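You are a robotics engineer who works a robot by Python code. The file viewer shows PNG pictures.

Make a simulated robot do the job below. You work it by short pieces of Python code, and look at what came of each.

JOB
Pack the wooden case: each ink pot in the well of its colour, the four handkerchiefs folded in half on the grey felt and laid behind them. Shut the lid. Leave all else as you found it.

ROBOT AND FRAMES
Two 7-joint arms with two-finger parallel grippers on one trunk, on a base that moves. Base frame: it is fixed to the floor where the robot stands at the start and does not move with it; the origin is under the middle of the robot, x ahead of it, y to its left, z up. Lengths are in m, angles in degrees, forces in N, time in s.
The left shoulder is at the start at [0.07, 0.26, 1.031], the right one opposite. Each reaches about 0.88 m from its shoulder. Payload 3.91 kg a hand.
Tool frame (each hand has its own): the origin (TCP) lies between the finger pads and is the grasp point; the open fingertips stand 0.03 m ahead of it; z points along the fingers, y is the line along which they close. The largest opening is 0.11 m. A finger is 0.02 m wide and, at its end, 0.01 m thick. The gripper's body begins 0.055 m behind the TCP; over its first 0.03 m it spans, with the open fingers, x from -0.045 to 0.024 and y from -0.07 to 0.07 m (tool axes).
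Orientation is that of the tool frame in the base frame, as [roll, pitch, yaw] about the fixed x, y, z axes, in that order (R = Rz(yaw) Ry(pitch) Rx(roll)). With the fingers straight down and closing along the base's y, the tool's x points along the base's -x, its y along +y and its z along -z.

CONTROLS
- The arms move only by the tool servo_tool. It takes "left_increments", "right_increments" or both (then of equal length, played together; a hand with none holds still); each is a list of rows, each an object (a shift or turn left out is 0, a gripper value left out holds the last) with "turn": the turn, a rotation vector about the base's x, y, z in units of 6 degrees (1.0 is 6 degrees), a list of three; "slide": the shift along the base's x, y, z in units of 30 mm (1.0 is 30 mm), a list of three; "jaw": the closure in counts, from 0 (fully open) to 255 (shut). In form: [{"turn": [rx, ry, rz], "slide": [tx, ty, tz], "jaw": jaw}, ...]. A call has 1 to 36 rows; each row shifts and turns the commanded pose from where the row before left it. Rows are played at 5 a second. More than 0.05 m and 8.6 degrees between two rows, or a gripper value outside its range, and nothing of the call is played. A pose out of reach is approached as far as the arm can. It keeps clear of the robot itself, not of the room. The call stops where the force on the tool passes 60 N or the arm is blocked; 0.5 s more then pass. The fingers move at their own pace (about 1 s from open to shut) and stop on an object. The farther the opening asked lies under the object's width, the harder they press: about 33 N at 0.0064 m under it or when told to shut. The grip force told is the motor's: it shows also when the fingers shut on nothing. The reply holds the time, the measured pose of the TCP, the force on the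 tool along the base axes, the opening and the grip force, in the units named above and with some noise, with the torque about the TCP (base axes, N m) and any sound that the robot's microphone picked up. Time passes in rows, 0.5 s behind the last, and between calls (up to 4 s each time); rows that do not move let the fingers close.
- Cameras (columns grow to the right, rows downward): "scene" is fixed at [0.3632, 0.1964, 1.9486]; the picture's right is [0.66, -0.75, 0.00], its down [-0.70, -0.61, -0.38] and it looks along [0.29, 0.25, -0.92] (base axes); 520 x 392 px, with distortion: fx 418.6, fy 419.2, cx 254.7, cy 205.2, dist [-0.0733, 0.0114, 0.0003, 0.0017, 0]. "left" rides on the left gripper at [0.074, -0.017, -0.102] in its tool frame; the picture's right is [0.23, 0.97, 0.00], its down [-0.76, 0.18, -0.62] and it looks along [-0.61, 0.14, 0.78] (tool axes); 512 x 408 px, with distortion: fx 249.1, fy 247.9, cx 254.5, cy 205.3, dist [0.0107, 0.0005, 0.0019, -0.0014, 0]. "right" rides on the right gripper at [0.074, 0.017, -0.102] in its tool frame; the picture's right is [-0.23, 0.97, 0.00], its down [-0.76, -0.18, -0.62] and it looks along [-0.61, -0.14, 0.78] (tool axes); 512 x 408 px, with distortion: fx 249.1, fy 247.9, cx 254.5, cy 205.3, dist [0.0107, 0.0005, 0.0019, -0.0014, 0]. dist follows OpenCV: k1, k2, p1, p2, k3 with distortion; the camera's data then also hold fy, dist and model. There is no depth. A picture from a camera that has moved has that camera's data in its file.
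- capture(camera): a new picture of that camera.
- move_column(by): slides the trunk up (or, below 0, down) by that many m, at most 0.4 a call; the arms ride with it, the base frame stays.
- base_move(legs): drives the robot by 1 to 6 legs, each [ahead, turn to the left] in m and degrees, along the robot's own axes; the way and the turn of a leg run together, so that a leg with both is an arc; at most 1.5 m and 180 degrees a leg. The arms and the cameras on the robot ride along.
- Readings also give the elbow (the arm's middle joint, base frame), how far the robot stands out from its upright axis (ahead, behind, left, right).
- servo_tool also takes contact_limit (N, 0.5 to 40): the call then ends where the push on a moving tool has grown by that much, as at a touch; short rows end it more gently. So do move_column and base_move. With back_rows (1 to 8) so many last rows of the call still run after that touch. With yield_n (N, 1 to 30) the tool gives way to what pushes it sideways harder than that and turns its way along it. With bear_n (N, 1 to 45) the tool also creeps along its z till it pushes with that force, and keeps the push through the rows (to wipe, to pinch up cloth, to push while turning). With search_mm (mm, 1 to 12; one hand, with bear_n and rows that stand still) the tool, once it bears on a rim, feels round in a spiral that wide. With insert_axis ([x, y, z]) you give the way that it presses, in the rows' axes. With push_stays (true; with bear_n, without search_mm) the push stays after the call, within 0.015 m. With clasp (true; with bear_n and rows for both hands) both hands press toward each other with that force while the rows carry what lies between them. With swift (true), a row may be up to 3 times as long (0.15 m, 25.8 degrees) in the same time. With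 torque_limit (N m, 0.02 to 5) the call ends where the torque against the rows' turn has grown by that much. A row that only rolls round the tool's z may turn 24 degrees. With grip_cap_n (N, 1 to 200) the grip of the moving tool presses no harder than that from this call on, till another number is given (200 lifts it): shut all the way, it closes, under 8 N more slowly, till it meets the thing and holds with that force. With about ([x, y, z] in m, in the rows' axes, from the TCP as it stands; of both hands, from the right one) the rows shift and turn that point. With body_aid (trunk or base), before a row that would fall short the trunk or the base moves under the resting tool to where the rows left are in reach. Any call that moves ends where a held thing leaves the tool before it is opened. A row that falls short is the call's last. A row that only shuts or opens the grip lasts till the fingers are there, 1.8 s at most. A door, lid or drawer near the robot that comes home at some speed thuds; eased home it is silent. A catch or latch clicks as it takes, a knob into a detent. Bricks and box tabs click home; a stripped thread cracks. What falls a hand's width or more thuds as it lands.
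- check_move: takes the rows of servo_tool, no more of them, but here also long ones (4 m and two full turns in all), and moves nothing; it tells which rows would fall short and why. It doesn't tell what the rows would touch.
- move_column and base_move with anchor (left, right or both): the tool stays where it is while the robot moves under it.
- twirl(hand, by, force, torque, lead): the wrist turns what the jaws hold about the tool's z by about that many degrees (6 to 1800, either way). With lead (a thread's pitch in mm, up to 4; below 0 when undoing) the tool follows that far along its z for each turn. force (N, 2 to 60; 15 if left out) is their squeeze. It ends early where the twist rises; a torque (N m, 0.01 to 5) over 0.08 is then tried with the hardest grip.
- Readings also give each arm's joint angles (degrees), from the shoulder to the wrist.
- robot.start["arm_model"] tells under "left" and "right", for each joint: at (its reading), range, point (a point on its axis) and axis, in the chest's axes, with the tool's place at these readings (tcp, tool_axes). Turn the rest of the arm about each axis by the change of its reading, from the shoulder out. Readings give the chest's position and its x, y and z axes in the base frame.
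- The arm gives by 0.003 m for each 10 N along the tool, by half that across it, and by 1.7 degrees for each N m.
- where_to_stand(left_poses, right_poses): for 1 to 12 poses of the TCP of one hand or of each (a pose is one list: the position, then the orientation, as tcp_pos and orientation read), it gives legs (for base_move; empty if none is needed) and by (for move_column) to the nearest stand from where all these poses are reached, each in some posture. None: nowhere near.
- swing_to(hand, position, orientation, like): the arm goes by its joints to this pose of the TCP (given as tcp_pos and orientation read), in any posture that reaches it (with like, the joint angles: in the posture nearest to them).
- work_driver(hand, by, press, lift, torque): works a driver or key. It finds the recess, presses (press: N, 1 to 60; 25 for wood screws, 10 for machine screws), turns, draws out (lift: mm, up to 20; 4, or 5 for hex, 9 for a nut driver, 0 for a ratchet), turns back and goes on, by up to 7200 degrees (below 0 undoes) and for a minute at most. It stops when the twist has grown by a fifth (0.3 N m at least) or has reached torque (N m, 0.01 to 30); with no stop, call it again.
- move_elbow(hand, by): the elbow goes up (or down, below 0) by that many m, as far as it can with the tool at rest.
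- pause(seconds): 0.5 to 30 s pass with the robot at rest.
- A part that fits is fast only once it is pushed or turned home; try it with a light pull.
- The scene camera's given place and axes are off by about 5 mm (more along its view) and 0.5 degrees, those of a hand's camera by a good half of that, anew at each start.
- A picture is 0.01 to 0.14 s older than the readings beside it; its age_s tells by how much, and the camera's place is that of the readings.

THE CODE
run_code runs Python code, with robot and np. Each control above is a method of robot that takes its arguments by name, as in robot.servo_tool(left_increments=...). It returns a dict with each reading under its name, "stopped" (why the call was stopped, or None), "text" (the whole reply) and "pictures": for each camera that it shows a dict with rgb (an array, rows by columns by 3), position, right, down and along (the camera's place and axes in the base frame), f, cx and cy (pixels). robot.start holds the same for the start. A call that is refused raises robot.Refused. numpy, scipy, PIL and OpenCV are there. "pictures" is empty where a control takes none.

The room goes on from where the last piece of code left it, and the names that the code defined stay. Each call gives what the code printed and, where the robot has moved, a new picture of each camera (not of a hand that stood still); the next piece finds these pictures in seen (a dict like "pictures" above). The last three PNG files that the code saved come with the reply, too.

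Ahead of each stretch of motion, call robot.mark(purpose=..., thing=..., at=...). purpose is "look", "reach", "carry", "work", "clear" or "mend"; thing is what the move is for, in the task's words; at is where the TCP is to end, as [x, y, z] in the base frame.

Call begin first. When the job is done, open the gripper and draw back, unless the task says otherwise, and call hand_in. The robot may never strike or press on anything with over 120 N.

Request:
begin()

```text
The code runs in /workdir/runs/start0.
time_s: 0.0
left_tcp_pos: [0.3422, 0.5328, 1.0273]
left_orientation: [-180.0, 0.0, 180.0]
left_contact_force: [0.0, 0.0, 0.0]
left_ft_torque: [0.0, 0.0, 0.0]
left_width: 0.1099
left_finger_force: 0.1
left_joint angles: [2.6, 136.3, -0.7, 111.4, -71.7, 43.3, 117.3]
left_elbow: [0.089, 0.522, 1.306]
right_tcp_pos: [0.314, 0.0421, 1.0275]
right_orientation: [180.0, 0.0, 179.9]
right_contact_force: [0.0, 0.0, 0.0]
right_ft_torque: [0.0, 0.0, 0.0]
right_width: 0.1099
right_finger_force: 0.1
right_joint angles: [136.6, -2.6, -85.1, 110.7, -71.3, 43.4, -147.0]
right_elbow: [0.327, -0.212, 1.307]
trunk travel left (down, up): [-0.541, 0.399]
robot x, y, heading: [0.0017, 0.0015, -0.2]
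stands out: [0.41, 0.28, 0.6, 0.32]
chest position: [0.0001, 0.0003, 1.0313]
chest axes: [[1.0, 0.0, -0.0001], [0.0, 1.0, -0.0002], [0.0001, 0.0002, 1.0]]
at 0 s; pictures: scene, right, left
```

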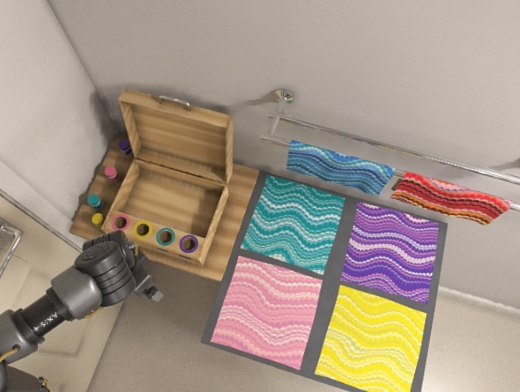

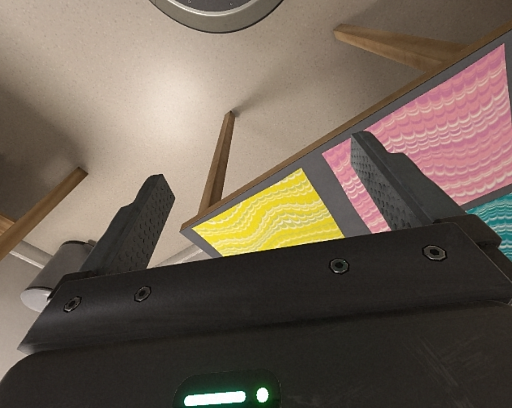

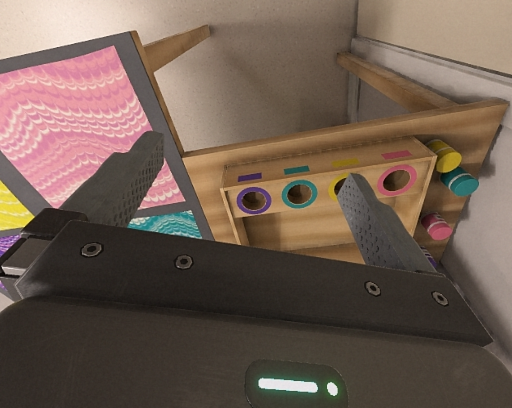

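```python
import cv2, json
from PIL import Image
S=robot.start
print(S.keys())
for k,v in S['pictures'].items():
    print(k,{a:b for a,b in v.items() if a!='rgb'})
print(S['text'])
print(json.dumps(S['arm_model'],default=str))
def save(im,name,s=2,box=None):
    if box is not None:
        im=im[box[1]:box[3],box[0]:box[2]]
    im=cv2.resize(im,None,fx=s,fy=s,interpolation=cv2.INTER_CUBIC)
    Image.fromarray(im).save(name)
save(S['pictures']['scene']['rgb'],'a.png',3)
save(S['pictures']['scene']['rgb'],'b.png',6,(60,70,270,300))
save(S['pictures']['left']['rgb'],'c.png',4,(180,80,512,300))
```

```text
dict_keys(['stopped', 'text', 'time_s', 'left_tcp_pos', 'left_orientation', 'left_contact_force', 'left_ft_torque', 'left_width', 'left_finger_force', 'left_joint angles', 'left_elbow', 'right_tcp_pos', 'right_orientation', 'right_contact_force', 'right_ft_torque', 'right_width', 'right_finger_force', 'right_joint angles', 'right_elbow', 'trunk travel left (down, up)', 'robot x, y, heading', 'stands out', 'chest position', 'chest axes', 'pictures', 'arm_model'])
scene {'position': array([0.3632, 0.1964, 1.9486]), 'right': array([ 0.6578, -0.7532,  0.    ]), 'down': array([-0.6959, -0.6078, -0.3825]), 'along': array([ 0.2881,  0.2516, -0.924 ]), 'f': 418.6, 'cx': 254.7, 'cy': 205.2, 'fy': 419.2, 'dist': array([-0.0733,  0.0114,  0.0003,  0.0017,  0.    ]), 'model': 'radial', 'age_s': 0.12}
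right {'position': array([0.2408, 0.0591, 1.1309]), 'right': array([ 2.276e-01,  9.737e-01, -9.000e-04]), 'down': array([ 0.7627, -0.1777,  0.622 ]), 'along': array([ 0.6054, -0.1422, -0.783 ]), 'f': 249.1, 'cx': 254.5, 'cy': 205.3, 'fy': 247.9, 'dist': array([ 0.0107,  0.0005,  0.0019, -0.0014,  0.    ]), 'model': 'radial', 'age_s': 0.02}
left {'position': array([0.2691, 0.5162, 1.1298]), 'right': array([-0.2278,  0.9737, -0.0012]), 'down': array([0.7623, 0.1791, 0.622 ]), 'along': array([ 0.6058,  0.1407, -0.7831]), 'f': 249.1, 'cx': 254.5, 'cy': 205.3, 'fy': 247.9, 'dist': array([ 0.0107,  0.0005,  0.0019, -0.0014,  0.    ]), 'model': 'radial', 'age_s': 0.027}
time_s: 0.0
left_tcp_pos: [0.3422, 0.5328, 1.0273]
left_orientation: [-180.0, 0.0, 180.0]
left_contact_force: [0.0, 0.0, 0.0]
left_ft_torque: [0.0, 0.0, 0.0]
left_width: 0.1099
left_finger_force: 0.1
left_joint angles: [2.6, 136.3, -0.7, 111.4, -71.7, 43.3, 117.3]
left_elbow: [0.089, 0.522, 1.306]
right_tcp_pos: [0.314, 0.0421, 1.0275]
right_orientation: [180.0, 0.0, 179.9]
right_contact_force: [0.0, 0.0, 0.0]
right_ft_torque: [0.0, 0.0, 0.0]
right_width: 0.1099
right_finger_force: 0.1
right_joint angles: [136.6, -2.6, -85.1, 110.7, -71.3, 43.4, -147.0]
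right_elbow: [0.327, -0.212, 1.307]
trunk travel left (down, up): [-0.541, 0.399]
robot x, y, heading: [0.0017, 0.0015, -0.2]
stands out: [0.41, 0.28, 0.6, 0.32]
chest position: [0.0001, 0.0003, 1.0313]
chest axes: [[1.0, 0.0, -0.0001], [0.0, 1.0, -0.0002], [0.0001, 0.0002, 1.0]]
{"left": {"at": [2.61, 136.26, -0.66, 111.38, -71.71, 43.32, 117.31], "range": [[-66.0, 170.0], [-23.0, 147.0], [-147.0, 147.0], [2.0, 144.0], [-84.0, 84.0], [-115.0, 115.0], [-172.0, 172.0]], "point": [[0.0699, 0.1875, 0.0001], [0.0699, 0.2599, 0.0001], [0.0661, 0.3384, 0.0821], [0.0884, 0.5217, 0.2745], [0.3175, 0.4851, 0.2428], [0.3419, 0.5323, 0.1864], [0.3419, 0.5323, 0.1314]], "axis": [[0.0, -1.0, -0.0002], [0.999, 0.0, 0.0457], [0.033, -0.6913, -0.7219], [0.0201, 0.7226, -0.691], [-0.3336, -0.6467, -0.6859], [-0.8886, 0.4587, -0.0003], [-0.0002, 0.0003, 1.0]], "slides": [false, false, false, false, false, false, false], "tcp": [0.3419, 0.5323, -0.0036], "tool_axes": [[-1.0, -0.0001, -0.0002], [-0.0001, 1.0, -0.0003], [0.0002, -0.0003, -1.0]]}, "right": {"at": [136.56, -2.64, -85.09, 110.7, -71.28, 43.44, -146.97], "range": [[-66.0, 170.0], [-23.0, 147.0], [-147.0, 147.0], [2.0, 144.0], [-84.0, 84.0], [-115.0, 115.0], [-172.0, 172.0]], "point": [[0.0699, -0.188, 0.0], [0.0699, -0.2604, 0.0], [0.1478, -0.2552, 0.0824], [0.3268, -0.2122, 0.2753], [0.2691, 0.0124, 0.2428], [0.3138, 0.0414, 0.1865], [0.3138, 0.0415, 0.1315]], "axis": [[0.0, -1.0, -0.0002], [0.7262, 0.0002, -0.6875], [0.6867, 0.0459, 0.7255], [-0.7208, -0.0857, 0.6878], [0.6093, 0.3947, 0.6878], [-0.5442, 0.8389, 0.0007], [-0.0002, 0.0007, -1.0]], "slides": [false, false, false, false, false, false, false], "tcp": [0.3137, 0.0415, -0.0035], "tool_axes": [[-1.0, 0.001, 0.0002], [0.001, 1.0, 0.0007], [-0.0002, 0.0007, -1.0]]}}
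at 0 s; pictures: a.png, b.png, c.png
```

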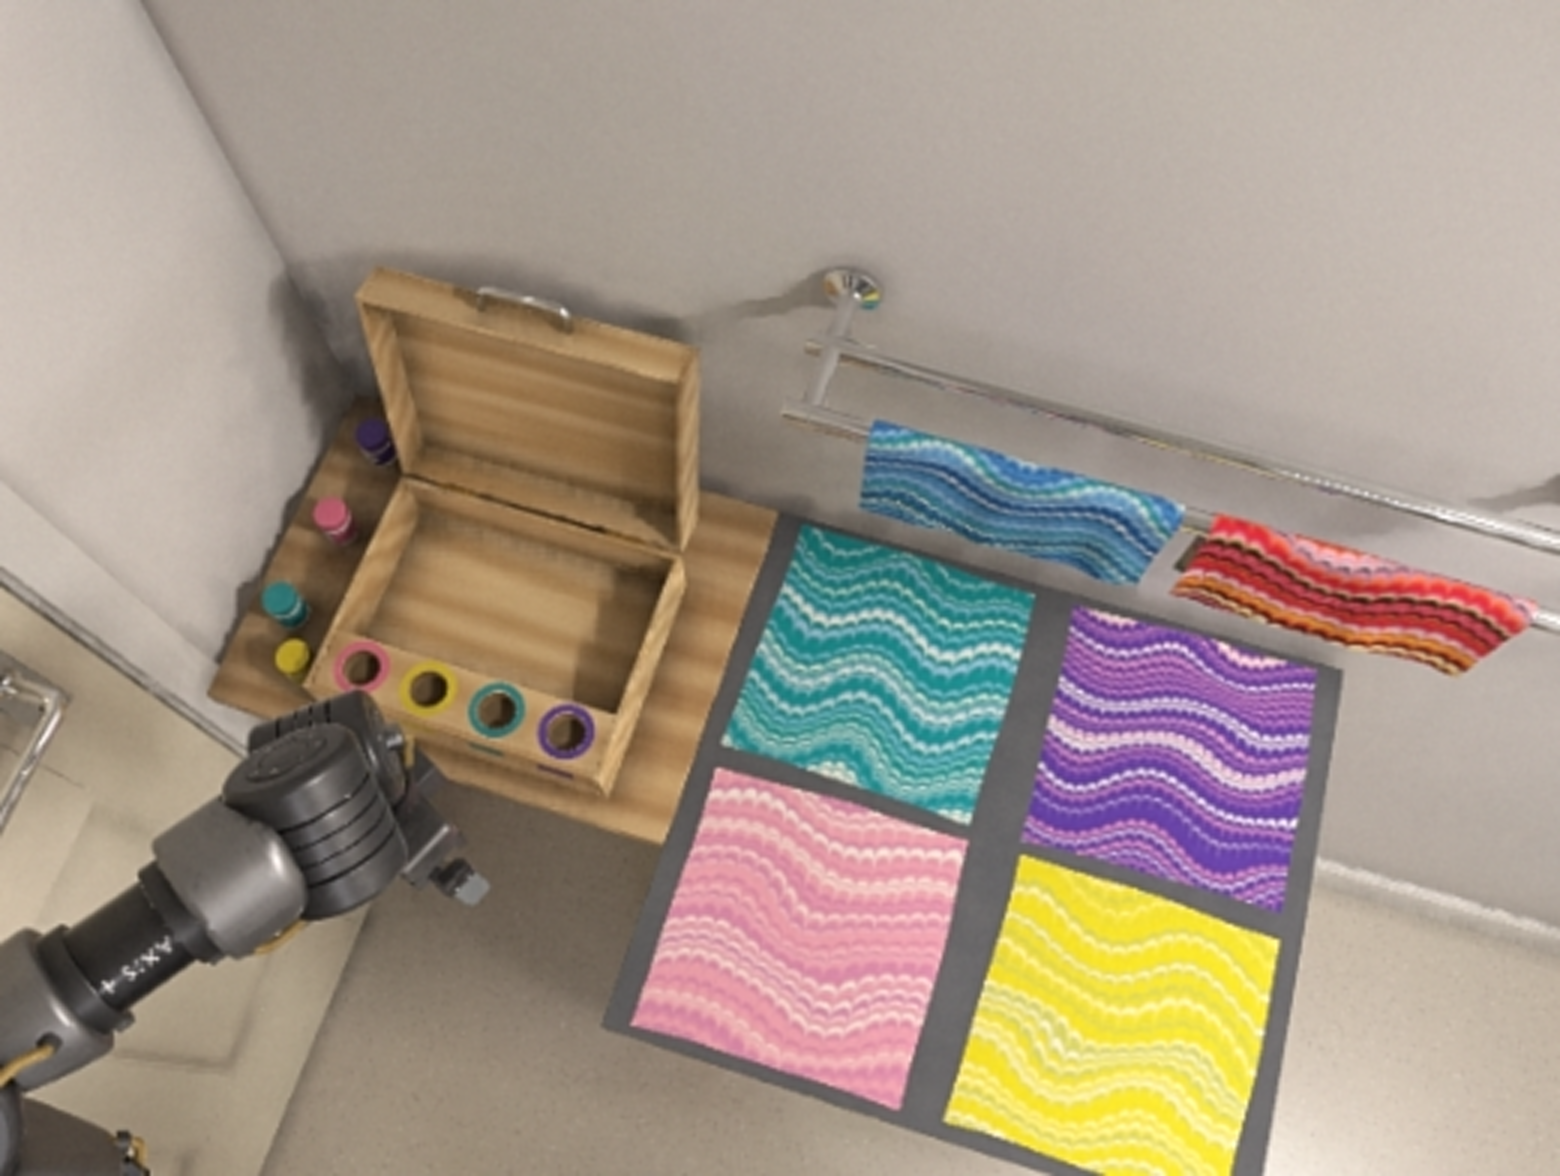

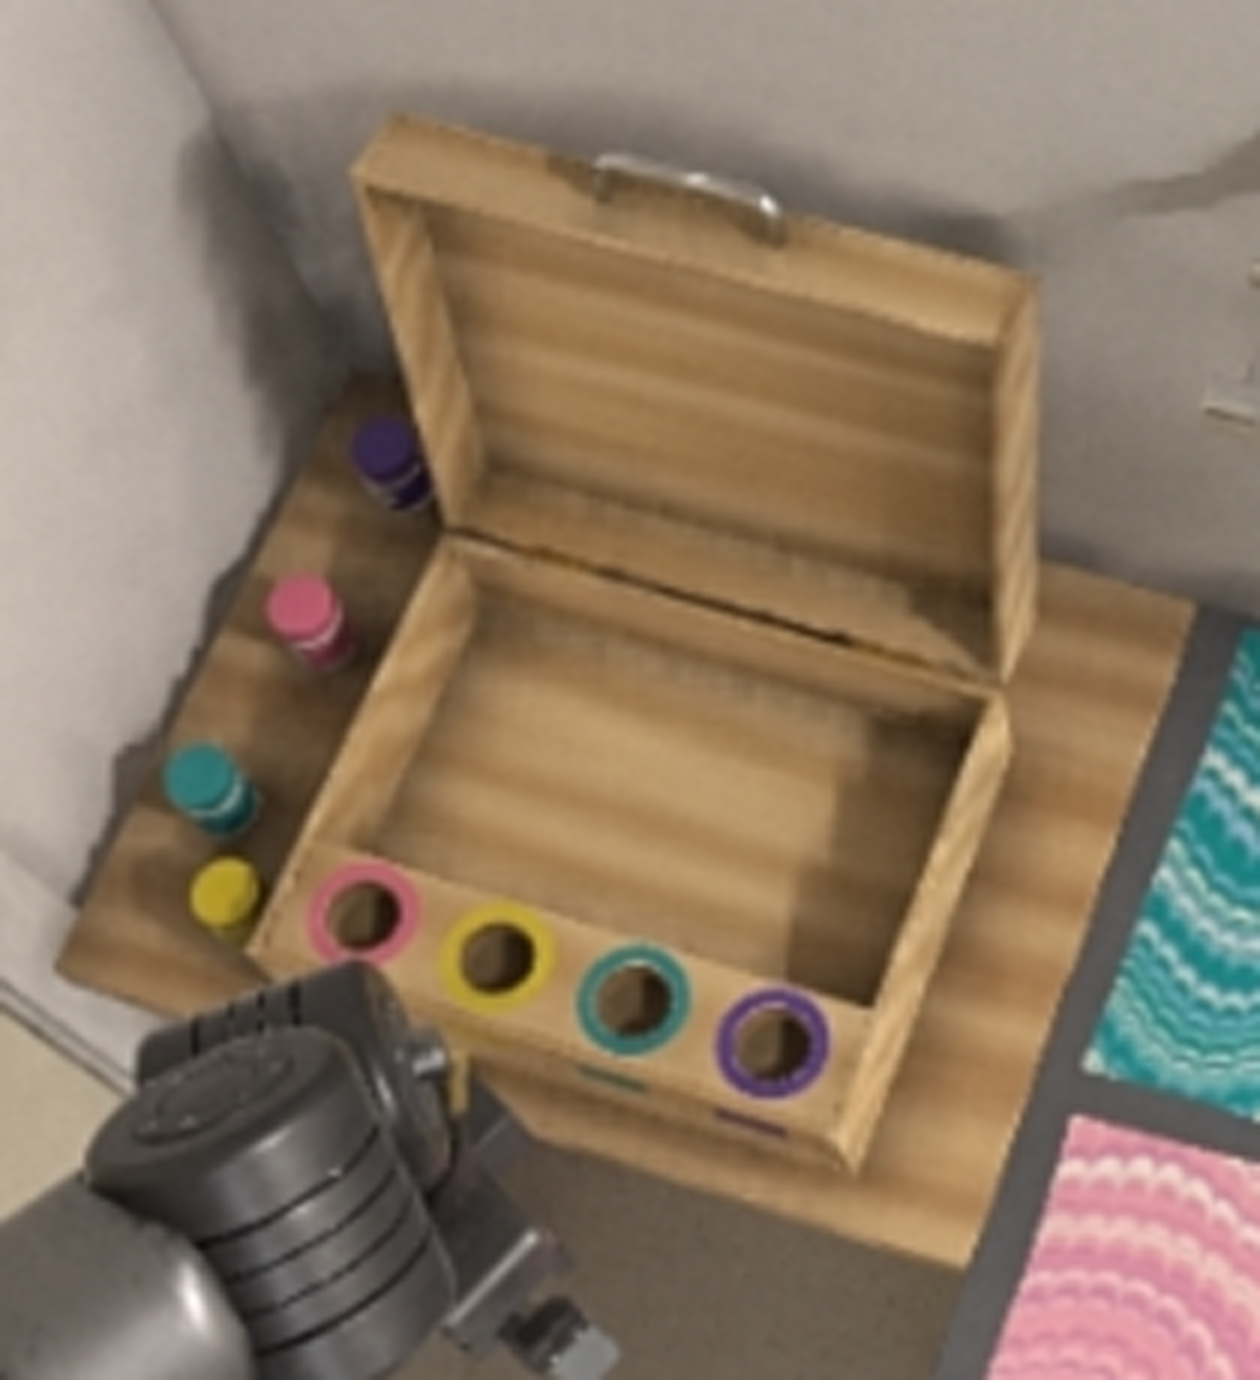

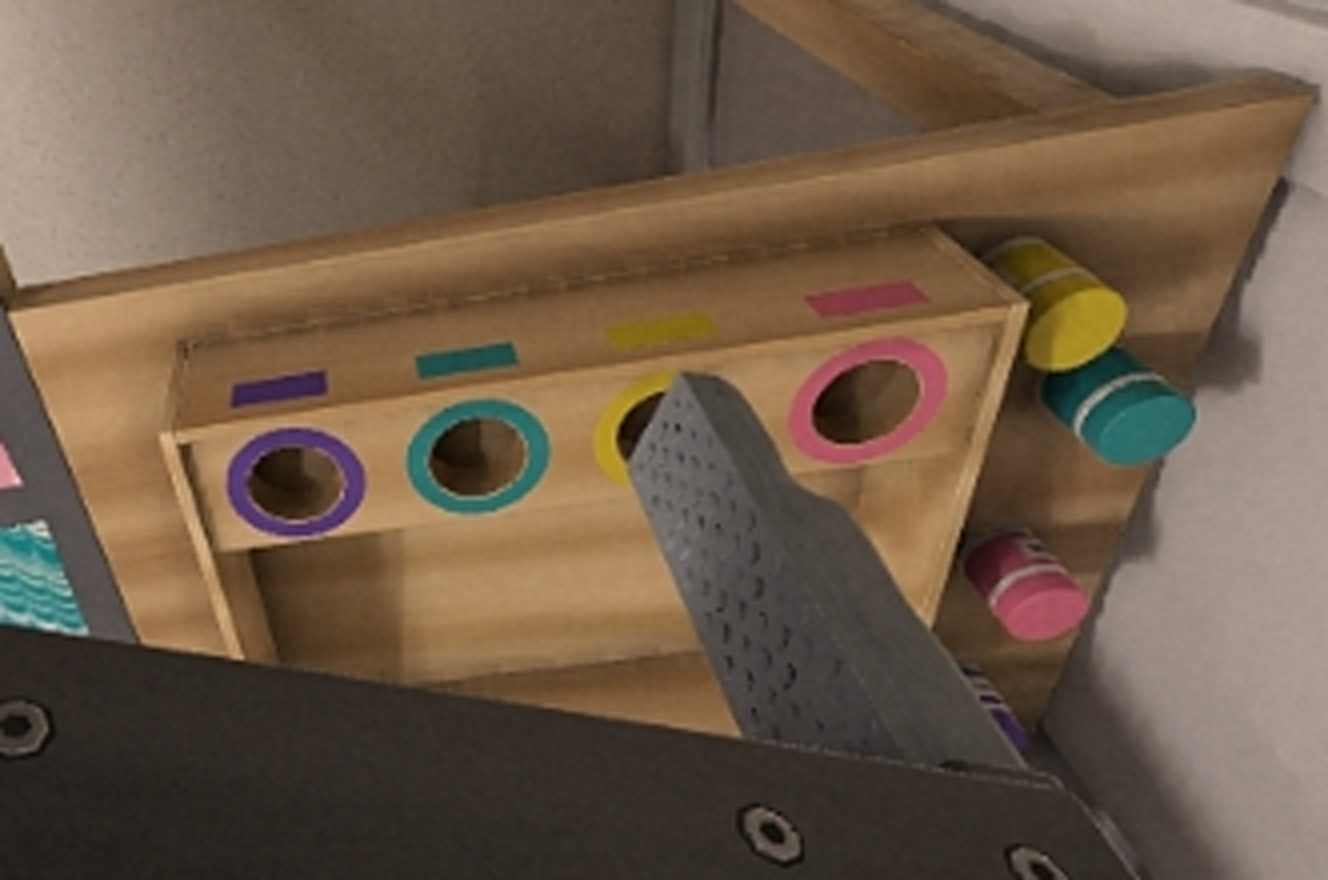

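```python
from scipy.spatial.transform import Rotation as Rot
np.set_printoptions(precision=4,suppress=True,linewidth=160)
def K(p): return np.array([[p['f'],0,p['cx']],[0,p.get('fy',p['f']),p['cy']],[0,0,1.]])
def Rc(p): return np.stack([p['right'],p['down'],p['along']],1)
def ray(p,uv):
    n=cv2.undistortPoints(np.array(uv,float).reshape(-1,1,2),K(p),np.array(p['dist'],float)).reshape(2)
    d=Rc(p)@np.array([n[0],n[1],1.]); return np.array(p['position']),d/np.linalg.norm(d)
def onz(p,uv,z):
    o,d=ray(p,uv); return o+d*(z-o[2])/d[2]
def proj(p,X):
    X=np.array(X,float).reshape(-1,3)
    c=(X-p['position'])@Rc(p)
    uv,_=cv2.projectPoints(c,np.zeros(3),np.zeros(3),K(p),np.array(p['dist'],float))
    return uv.reshape(-1,2)
def tri(obs):
    A=np.zeros((3,3));b=np.zeros(3);rs=[]
    for p,uv in obs:
        o,d=ray(p,uv);M=np.eye(3)-np.outer(d,d);A+=M;b+=M@o;rs.append((o,M))
    X=np.linalg.solve(A,b)
    return X,[round(float(np.linalg.norm(M@(X-o))),4) for o,M in rs]
P0=S['pictures'];sc=P0['scene'];lf=P0['left'];rt=P0['right']
def U(x,y,s,ox=0,oy=0): return ((x+.5)/s-.5+ox,(y+.5)/s-.5+oy)
B=lambda x,y:U(x,y,6,60,70); C=lambda x,y:U(x,y,4,180,80); A3=lambda x,y:U(x,y,3)
pts={'w_purple':(B(772,1043),C(296,482)),'w_teal':(B(633,999),C(478,456)),'w_pink':(B(363,913),C(868,401)),
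'p_yellow':(B(224,891),C(1076,326)),'p_teal':(B(200,776),C(1140,425)),'p_pink':(B(302,605),C(1043,607)),
'case_FR_top':(B(843,1140),C(162,434)),'case_FL_top':(B(247,950),C(1027,303)),'case_FR_bot':(B(857,1170),C(181,342)),
'table_FL':(B(55,968),C(1318,93)),'table_FR':(B(967,1270),C(8,312)),
'pinkcloth_BL':(A3(717,767),C(22,484)),'tealcloth_FL':(A3(722,744),C(47,520)),'pinkcloth_FL':(A3(632,1025),(115,46))}
for k,(a,b) in pts.items(): print(k,*tri([(sc,a),(lf,b)]))
save(lf['rgb'],'a.png',3);save(rt['rgb'],'b.png',3)
```

```text
w_purple [0.5048 0.5701 0.8125] [0.0007, 0.0007]
w_teal [0.4768 0.6368 0.8107] [0.0001, 0.0001]
w_pink [0.4192 0.7695 0.8107] [0.0015, 0.0015]
p_yellow [0.3807 0.8406 0.7924] [0.002, 0.002]
p_teal [0.4138 0.8979 0.7917] [0.0016, 0.0016]
p_pink [0.5138 0.9334 0.7889] [0.0012, 0.0012]
case_FR_top [0.4936 0.5134 0.812 ] [0.0006, 0.0006]
case_FL_top [0.3683 0.7946 0.8173] [0.0014, 0.0014]
case_FR_bot [0.4943 0.5156 0.7407] [0.0015, 0.0015]
table_FL [0.294  0.8961 0.7537] [0.0031, 0.0031]
table_FR [0.4934 0.4409 0.7456] [0.0006, 0.0006]
pinkcloth_BL [0.585  0.4528 0.7472] [0.001, 0.001]
tealcloth_FL [0.6065 0.4656 0.7453] [0.0006, 0.0006]
pinkcloth_FL [0.3502 0.3488 0.7446] [0.0013, 0.0013]
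at 0 s; pictures: a.png, b.png
```

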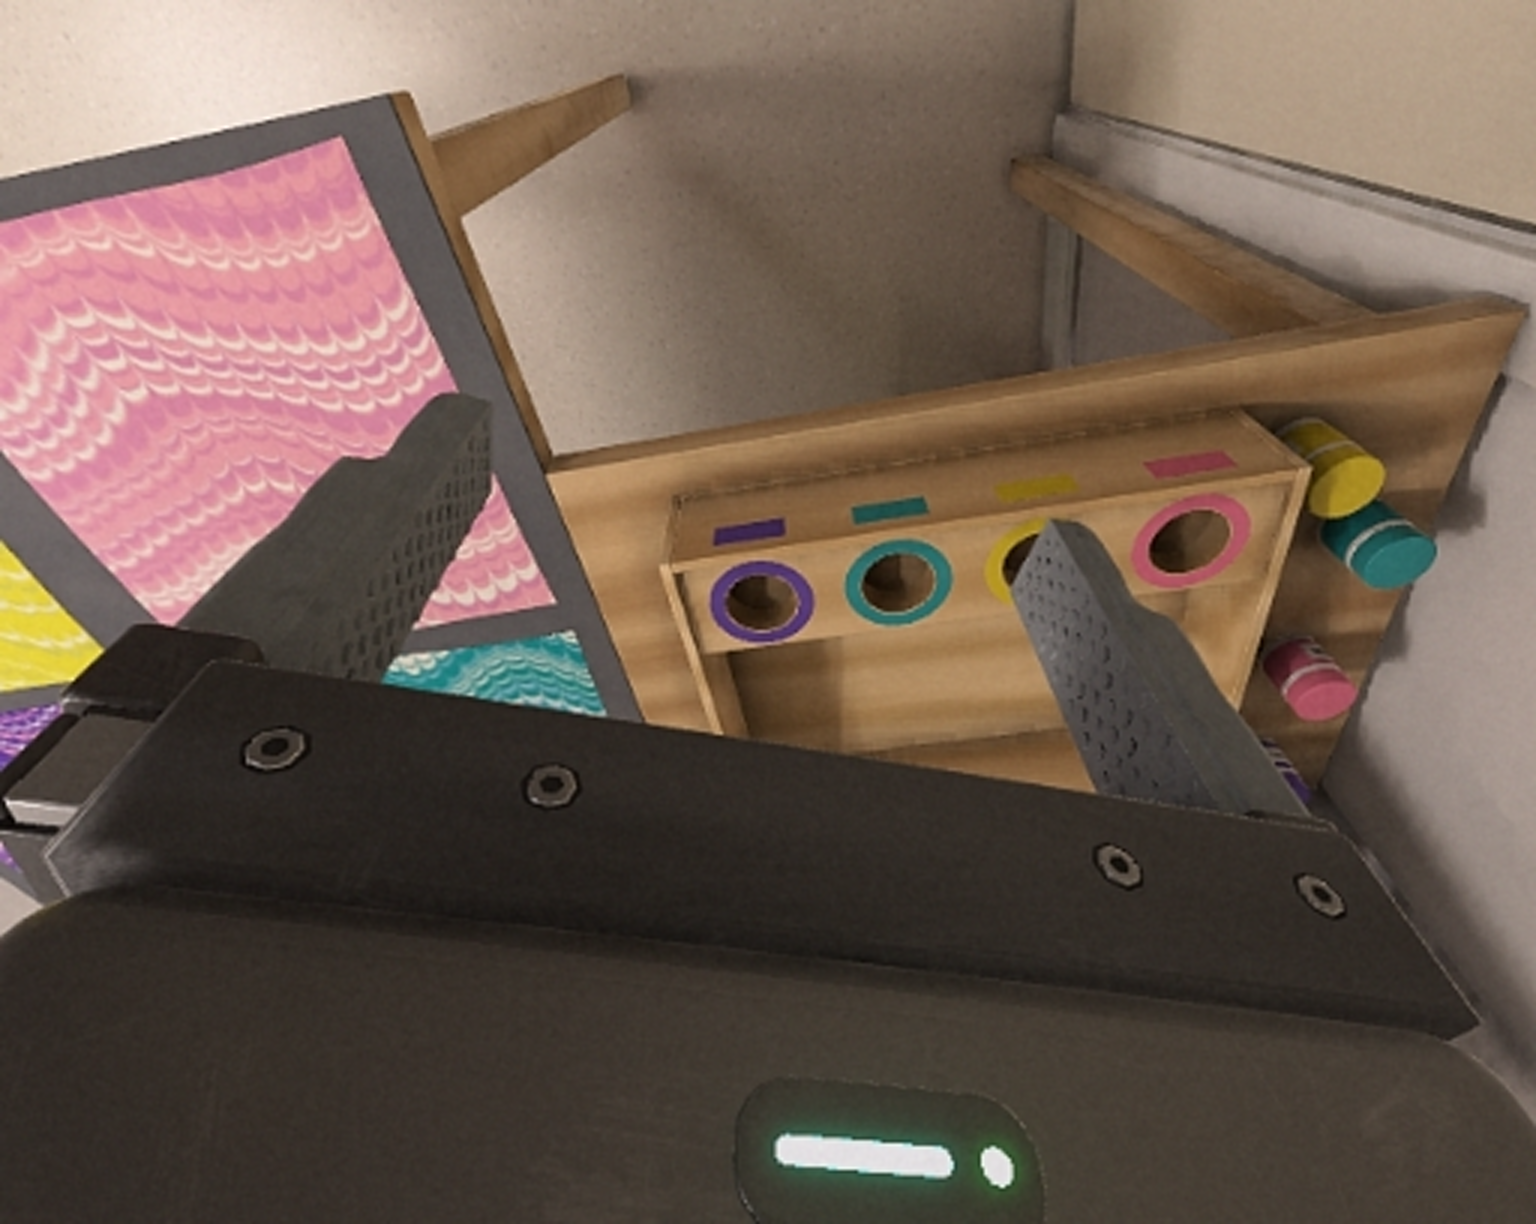

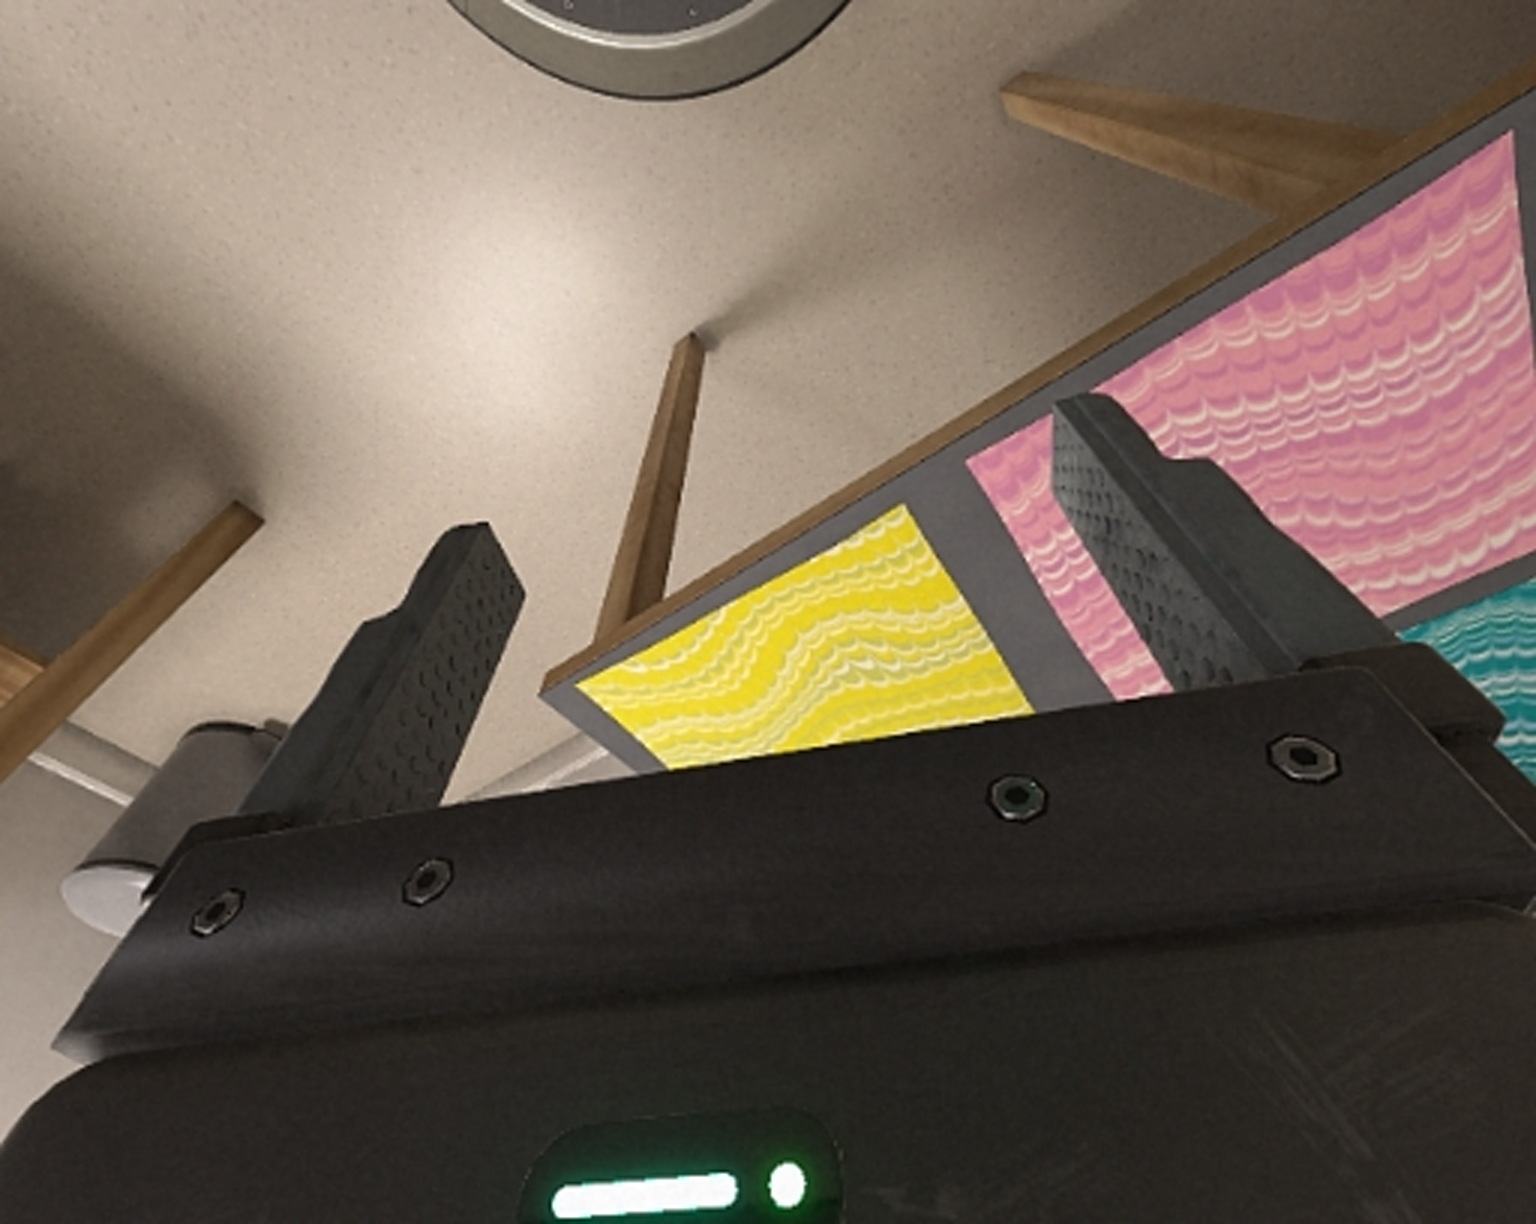

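```python
def cap(name,n=4):
    ims=[];
    for i in range(n):
        r=robot.capture(camera=name); p=r['pictures'][name]; ims.append(p['rgb'].astype(float))
    p=dict(p);p['rgb']=np.clip(np.mean(ims,0)+.5,0,255).astype(np.uint8);return p
sc=cap('scene',6); lf=cap('left',4); rt=cap('right',4)
TH=np.radians(23.7)
def setT(th):
    global TH,RT
    TH=th; RT=Rot.from_euler('z',TH).as_matrix()
setT(TH)
T2B=lambda q: RT@np.array(q,float)
B2T=lambda X: RT.T@np.array(X,float)
def ortho(p,z,ur,vr,res=0.001,grid=0.05,name='a.png'):
    us=np.arange(ur[1],ur[0],-res);vs=np.arange(vr[1],vr[0],-res)
    UU,VV=np.meshgrid(us,vs,indexing='ij')
    X=np.stack([UU,VV,np.full_like(UU,z)],-1).reshape(-1,3)@RT.T
    uv=proj(p,X).reshape(len(us),len(vs),2).astype(np.float32)
    im=cv2.remap(p['rgb'],uv[...,0],uv[...,1],cv2.INTER_CUBIC)
    raw=im.copy()
    if grid:
        ov=im.copy()
        for u in np.arange(np.ceil(ur[0]/grid)*grid,ur[1],grid):
            y=int(round((ur[1]-u)/res));cv2.line(ov,(0,y),(im.shape[1],y),(0,0,0),1)
        for v in np.arange(np.ceil(vr[0]/grid)*grid,vr[1],grid):
            x=int(round((vr[1]-v)/res));cv2.line(ov,(x,0),(x,im.shape[0]),(0,0,0),1)
        im=cv2.addWeighted(ov,.3,im,.7,0)
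        for u in np.arange(np.ceil(ur[0]/grid)*grid,ur[1],grid):
            y=int(round((ur[1]-u)/res));cv2.putText(im,'%.2f'%u,(0,y),0,.4,(0,0,255),1)
        for v in np.arange(np.ceil(vr[0]/grid)*grid,vr[1],grid):
            x=int(round((vr[1]-v)/res));cv2.putText(im,'%.2f'%v,(x-15,12),0,.4,(0,0,255),1)
    if name: Image.fromarray(im).save(name)
    return raw
ortho(sc,0.745,(0.35,1.15),(-0.5,0.85),0.001)
for k,(a,b) in pts.items(): print(k,B2T(tri([(sc,a),(lf,b)])[0]))
save(sc['rgb'],'b.png',6,(60,70,270,300))
```

```text
w_purple [0.6914 0.3191 0.8125]
w_teal [0.6926 0.3914 0.8107]
w_pink [0.6932 0.5361 0.8107]
p_yellow [0.6865 0.6167 0.7924]
p_teal [0.7398 0.6559 0.7917]
p_pink [0.8457 0.6482 0.7889]
case_FR_top [0.6583 0.2717 0.812 ]
case_FL_top [0.6566 0.5795 0.8173]
case_FR_bot [0.6599 0.2735 0.7407]
table_FL [0.6294 0.7023 0.7537]
table_FR [0.629  0.2053 0.7456]
pinkcloth_BL [0.7177 0.1795 0.7472]
tealcloth_FL [0.7425 0.1826 0.7453]
pinkcloth_FL [0.4608 0.1786 0.7446]
at 0 s; pictures: a.png, b.png
```

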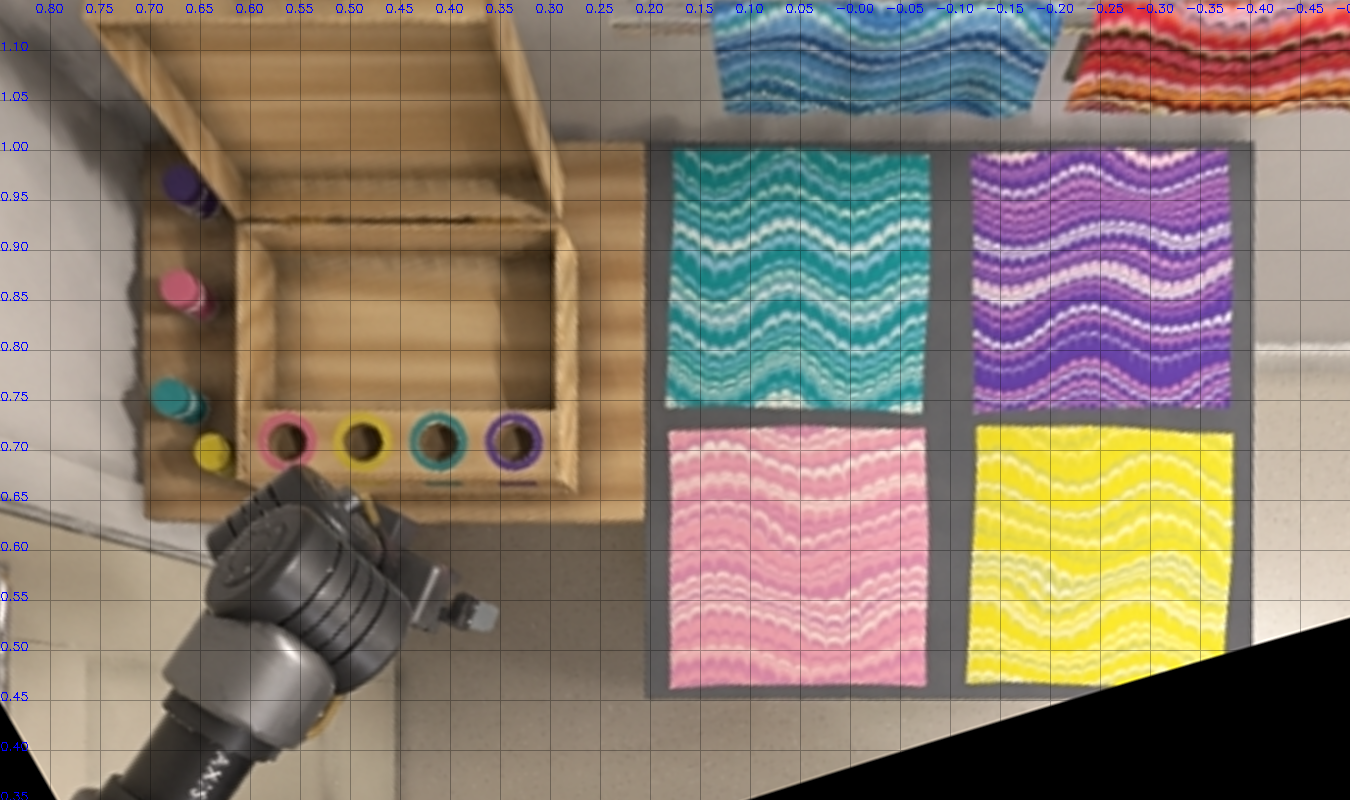

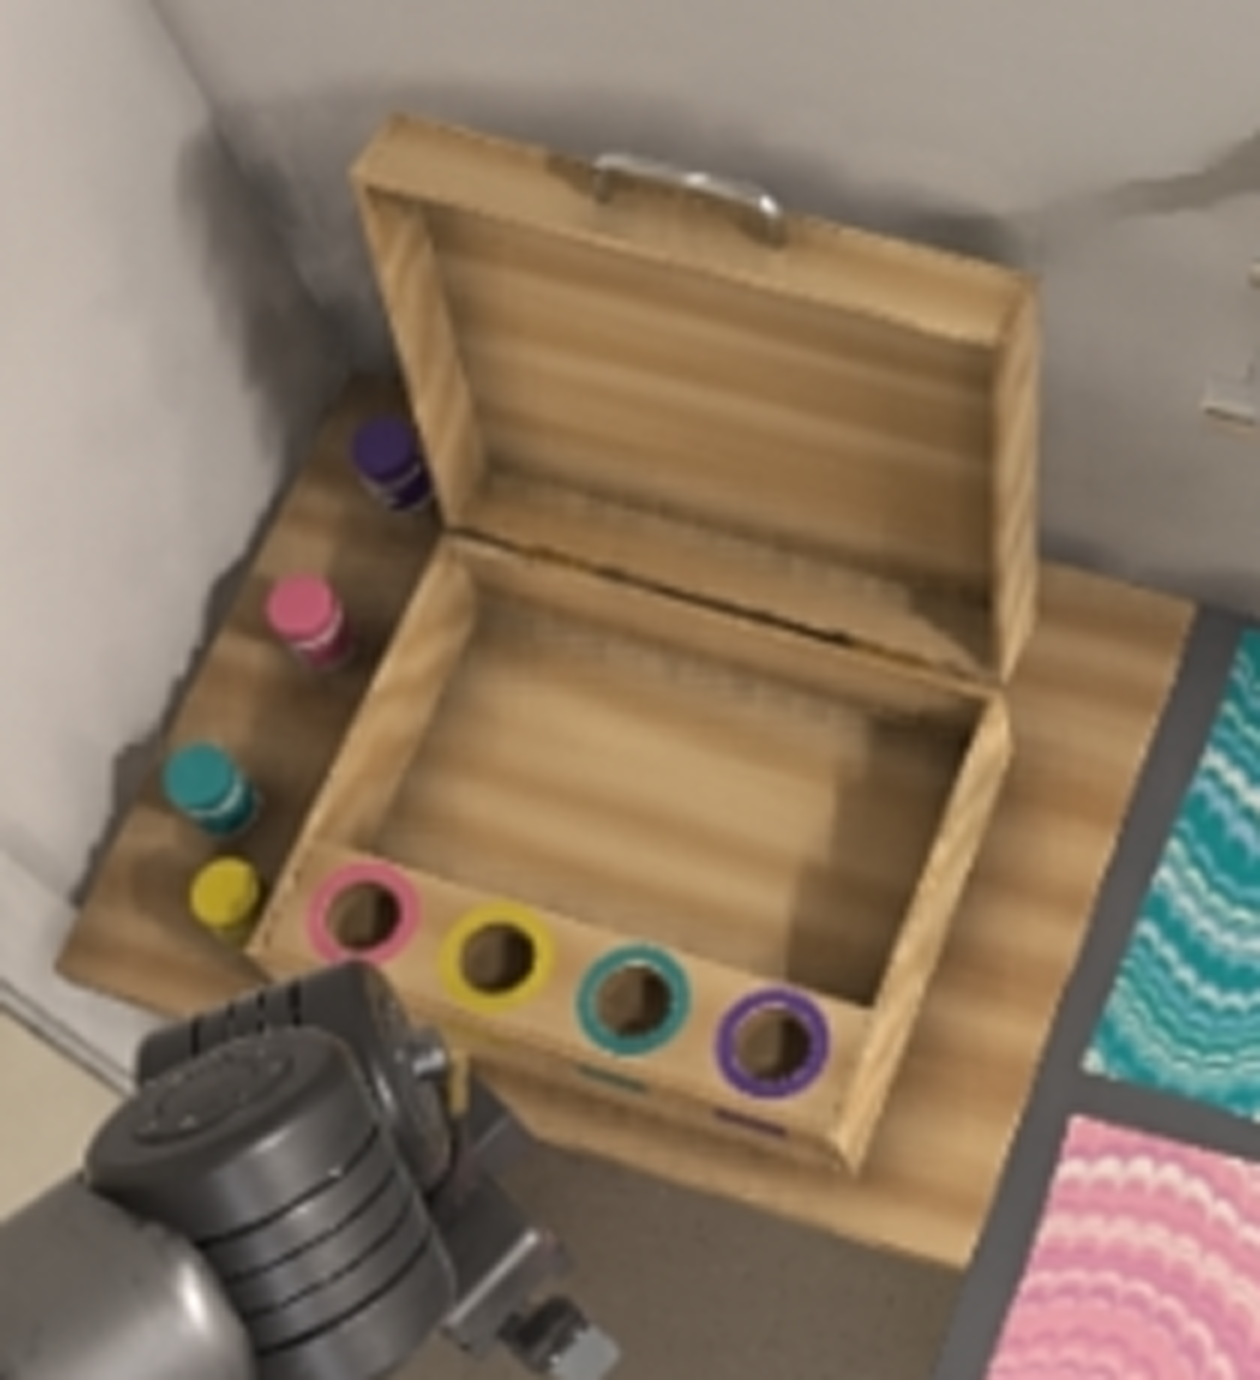

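```python
def onT(p,uv,ax,val):
    o,d=ray(p,uv);o=B2T(o);d=B2T(d);return o+d*(val-o[ax])/d[ax]
# room corner: vertical line in both pictures
def vplane(p,uv):
    o,d=ray(p,uv);o=B2T(o);d=B2T(d);return o[:2],d[:2]/np.linalg.norm(d[:2])
for a in [A3(142,0),A3(230,165),A3(290,268)]: print('sc corner',vplane(sc,a))
for a in [A3(1330,795),A3(1400,885)]: print('lf corner',vplane(lf,a))
print('floor pts left cam')
for n,a in {'base_bottom1':(1042,160),'base_bottom2':(1040,350),'door_bottom':(1072,10),'door_bottom2':(1070,105),'skirt_end':(1055,118),'legL':(1012,165),'legmid':(628,90)}.items(): print(n,onT(lf,A3(*a),2,0))
print('right cam')
for n,a in {'legL':(1005,95),'legR':(693,335),'other':(245,510),'skirt':(520,800),'skirt2':(60,770),'bin':(230,725)}.items(): print(n,onT(rt,A3(*a),2,0))
for z in (0.05,0.1,0.2,0.3): print('base rim',z,onz(rt,A3(650,99),z),onz(rt,A3(448,0),z),onz(rt,A3(848,0),z))
print('scene skirt',onT(sc,A3(1330,880),2,0),onT(sc,A3(1550,950),2,0),onT(sc,A3(1330,860),2,0.08))
print('door floor',onT(sc,A3(265,1170),2,0),onT(sc,A3(370,915),2,0))
print('frame', onT(sc,A3(0,570),1,0.72),onT(sc,A3(245,755),1,0.72),onT(sc,A3(0,480),1,0.72),onT(sc,A3(215,665),1,0.72))
print('hinge',onT(sc,B(447,535),2,0.815),onT(sc,B(1003,690),2,0.815))
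print('lid top rim',onT(sc,B(353,172),1,0.58),onT(sc,B(1000,345),1,0.272))
print('lid top back',onT(sc,B(397,115),1,0.58),onT(sc,B(1038,275),1,0.272))
print('lid bottom back',onT(sc,B(1036,625),1,0.272))
print('handle',onT(sc,B(690,177),1,0.426),onT(sc,B(603,197),1,0.47),onT(sc,B(773,238),1,0.382))
save(sc['rgb'],'a.png',5,(240,70,520,260))
```

```text
sc corner (array([0.4115, 0.0338]), array([0.6611, 0.7503]))
sc corner (array([0.4115, 0.0338]), array([0.6611, 0.7503]))
sc corner (array([0.4115, 0.0338]), array([0.6644, 0.7474]))
lf corner (array([0.4539, 0.3645]), array([0.8439, 0.5366]))
lf corner (array([0.4539, 0.3645]), array([0.8424, 0.5388]))
floor pts left cam
base_bottom1 [0.654  0.6919 0.    ]
base_bottom2 [0.905  0.7001 0.    ]
door_bottom [0.5063 0.7192 0.    ]
door_bottom2 [0.6001 0.7234 0.    ]
skirt_end [0.6105 0.7058 0.    ]
legL [0.6525 0.6539 0.    ]
legmid [0.4851 0.1869 0.    ]
right cam
legL [0.4769 0.1546 0.    ]
legR [ 0.4687 -0.3446  0.    ]
other [ 0.2357 -1.1557  0.    ]
skirt [ 1.0613 -1.3868  0.    ]
skirt2 [ 0.3584 -2.1282  0.    ]
bin [ 0.5084 -1.6865  0.    ]
base rim 0.05 [ 0.277  -0.0892  0.05  ] [ 0.1414 -0.2777  0.05  ] [0.2408 0.1541 0.05  ]
base rim 0.1 [ 0.2753 -0.0823  0.1   ] [ 0.146  -0.2621  0.1   ] [0.2408 0.1497 0.1   ]
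base rim 0.2 [ 0.272  -0.0686  0.2   ] [ 0.1552 -0.231   0.2   ] [0.2408 0.1409 0.2   ]
base rim 0.3 [ 0.2686 -0.0549  0.3   ] [ 0.1644 -0.1998  0.3   ] [0.2408 0.1322 0.3   ]
scene skirt [ 1.0204 -0.7029  0.    ] [ 1.0118 -1.0565  0.    ] [ 1.0257 -0.6683  0.08  ]
door floor [0.1338 0.7097 0.    ] [0.5222 0.7096 0.    ]
frame [0.6107 0.72   1.0877] [0.6102 0.72   0.5812] [0.6649 0.72   1.1378] [0.6673 0.72   0.73  ]
hinge [0.8956 0.5777 0.815 ] [0.8978 0.2743 0.815 ]
lid top rim [0.9496 0.58   1.0501] [0.9355 0.272  1.0714]
lid top back [0.9896 0.58   1.0405] [0.9821 0.272  1.0568]
lid bottom back [0.9412 0.272  0.8059]
handle [0.9762 0.426  1.0716] [0.9715 0.47   1.0463] [0.9595 0.382  1.0681]
at 0 s; pictures: a.png
```

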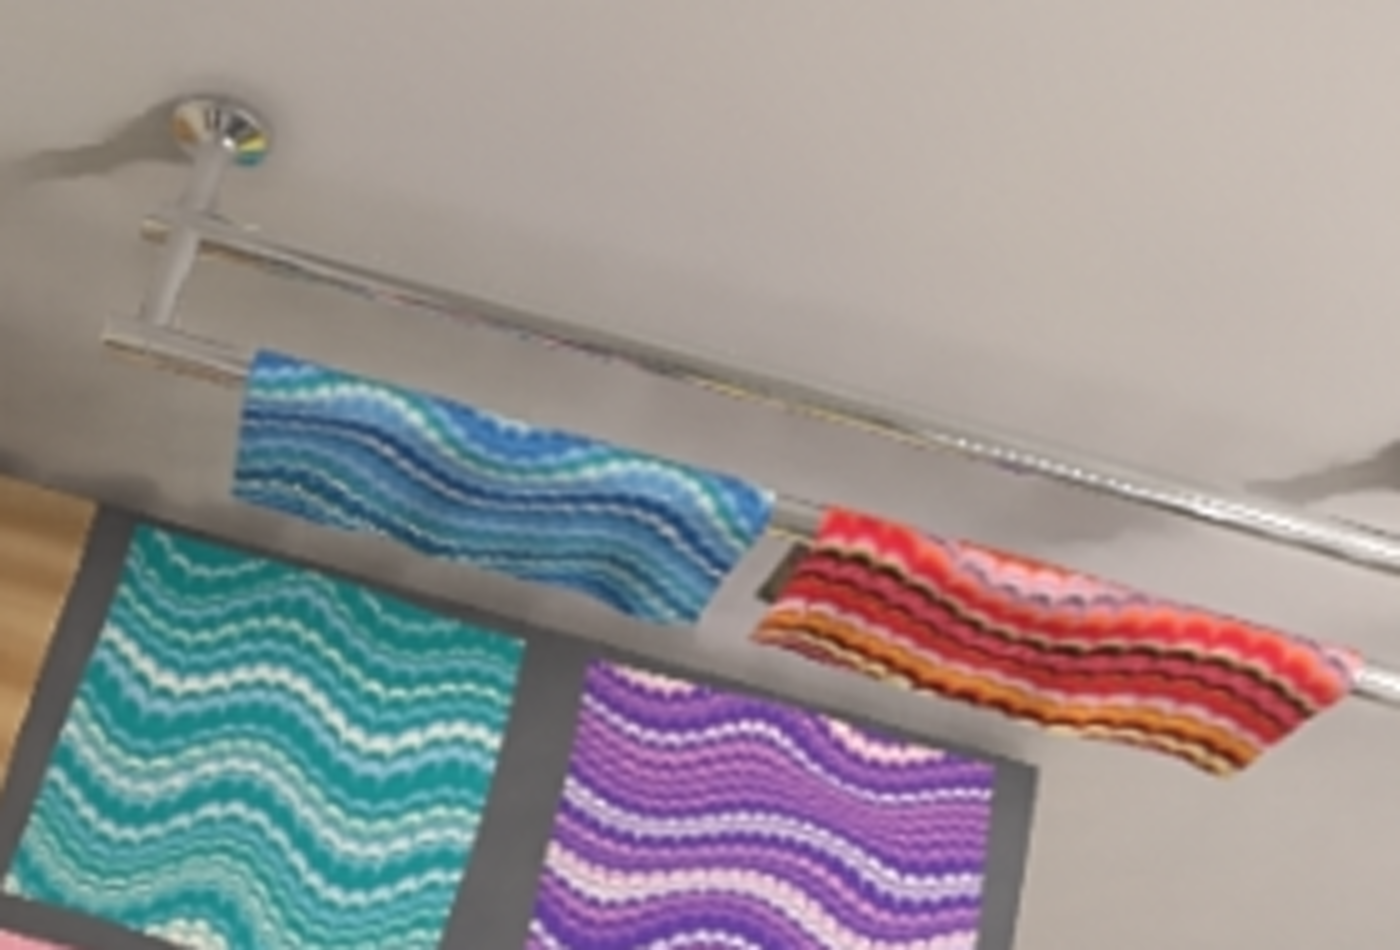

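```python
print('mount',onT(sc,A3(852,287),0,1.025))
zr=onT(sc,A3(852,287),0,1.025)[2]
print('bars',onT(sc,A3(838,345),2,zr),onT(sc,A3(815,412),2,zr),onT(sc,A3(785,410),2,zr),onT(sc,A3(1540,610),2,zr))
ub=onT(sc,A3(815,412),2,zr)[0]
print('towel',[onT(sc,A3(*a),0,ub-0.008) for a in [(872,422),(860,507),(1137,585),(1172,590),(1465,675)]])
AM=S['arm_model']
def fk(hand,q,chest_p,chest_R):
    m=AM[hand];Rr=np.eye(3);t=np.zeros(3);pts=[];axs=[]
    for i in range(7):
        p=Rr@np.array(m['point'][i])+t;a=Rr@np.array(m['axis'][i]);a/=np.linalg.norm(a)
        pts.append(p);axs.append(a)
        Ri=Rot.from_rotvec(a*np.radians(q[i]-m['at'][i])).as_matrix()
        Rr=Ri@Rr;t=Ri@(t-p)+p
    tcp=Rr@np.array(m['tcp'])+t;Rt=Rr@np.array(m['tool_axes']).T
    return np.array(pts)@chest_R.T+chest_p,np.array(axs)@chest_R.T,chest_R@tcp+chest_p,chest_R@Rt
def chest(r): return np.array(r['chest position']),np.array(r['chest axes']).T
ptsj,axs,tcp,Rt=fk('left',S['left_joint angles'],*chest(S))
print(ptsj,tcp,np.linalg.norm(np.diff(ptsj,axis=0),axis=1))
im=cv2.resize(sc['rgb'],None,fx=5,fy=5,interpolation=cv2.INTER_CUBIC)
def px(X,s=5,p=sc): u=proj(p,X)[0];return (int((u[0]+.5)*s),int((u[1]+.5)*s))
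for X in list(ptsj[3:])+[tcp]: cv2.circle(im,px(X),5,(255,0,0),-1)
for zz in (-0.055,-0.085):
    c=[tcp+Rt@np.array([x,y,zz]) for x,y in [(-.045,-.07),(.024,-.07),(.024,.07),(-.045,.07)]]
    for i in range(4): cv2.line(im,px(c[i]),px(c[(i+1)%4]),(0,255,0),1)
cv2.circle(im,px(tcp+Rt@np.array([0.074,-0.017,-0.102])),5,(0,0,255),-1)
for cc,rr in ((ptsj[5],0.05),(ptsj[6],0.045)):
  for a in np.linspace(0,6.28,40): cv2.circle(im,px(cc+rr*np.array([np.cos(a),np.sin(a),0])),1,(255,255,0),-1)
Image.fromarray(im[1050:1960,0:1000]).save('a.png')
```

```text
mount [1.025  0.1542 1.1314]
bars [0.9686 0.1495 1.1314] [0.9052 0.1493 1.1314] [0.9001 0.1715 1.1314] [ 0.9072 -0.3981  1.1314]
towel [array([0.8972, 0.104 , 1.1519]), array([0.8972, 0.1035, 1.0173]), array([ 0.8972, -0.1317,  1.0164]), array([ 0.8972, -0.1584,  1.0246]), array([ 0.8972, -0.4001,  1.0215])]
[[0.07   0.1878 1.0314]
 [0.07   0.2602 1.0313]
 [0.0662 0.3387 1.1134]
 [0.0886 0.5219 1.3059]
 [0.3176 0.4854 1.2739]
 [0.342  0.5326 1.2175]
 [0.3419 0.5326 1.1625]] [0.3418 0.5327 1.0275] [0.0724 0.1136 0.2667 0.2342 0.0775 0.055 ]
at 0 s; pictures: a.png
```

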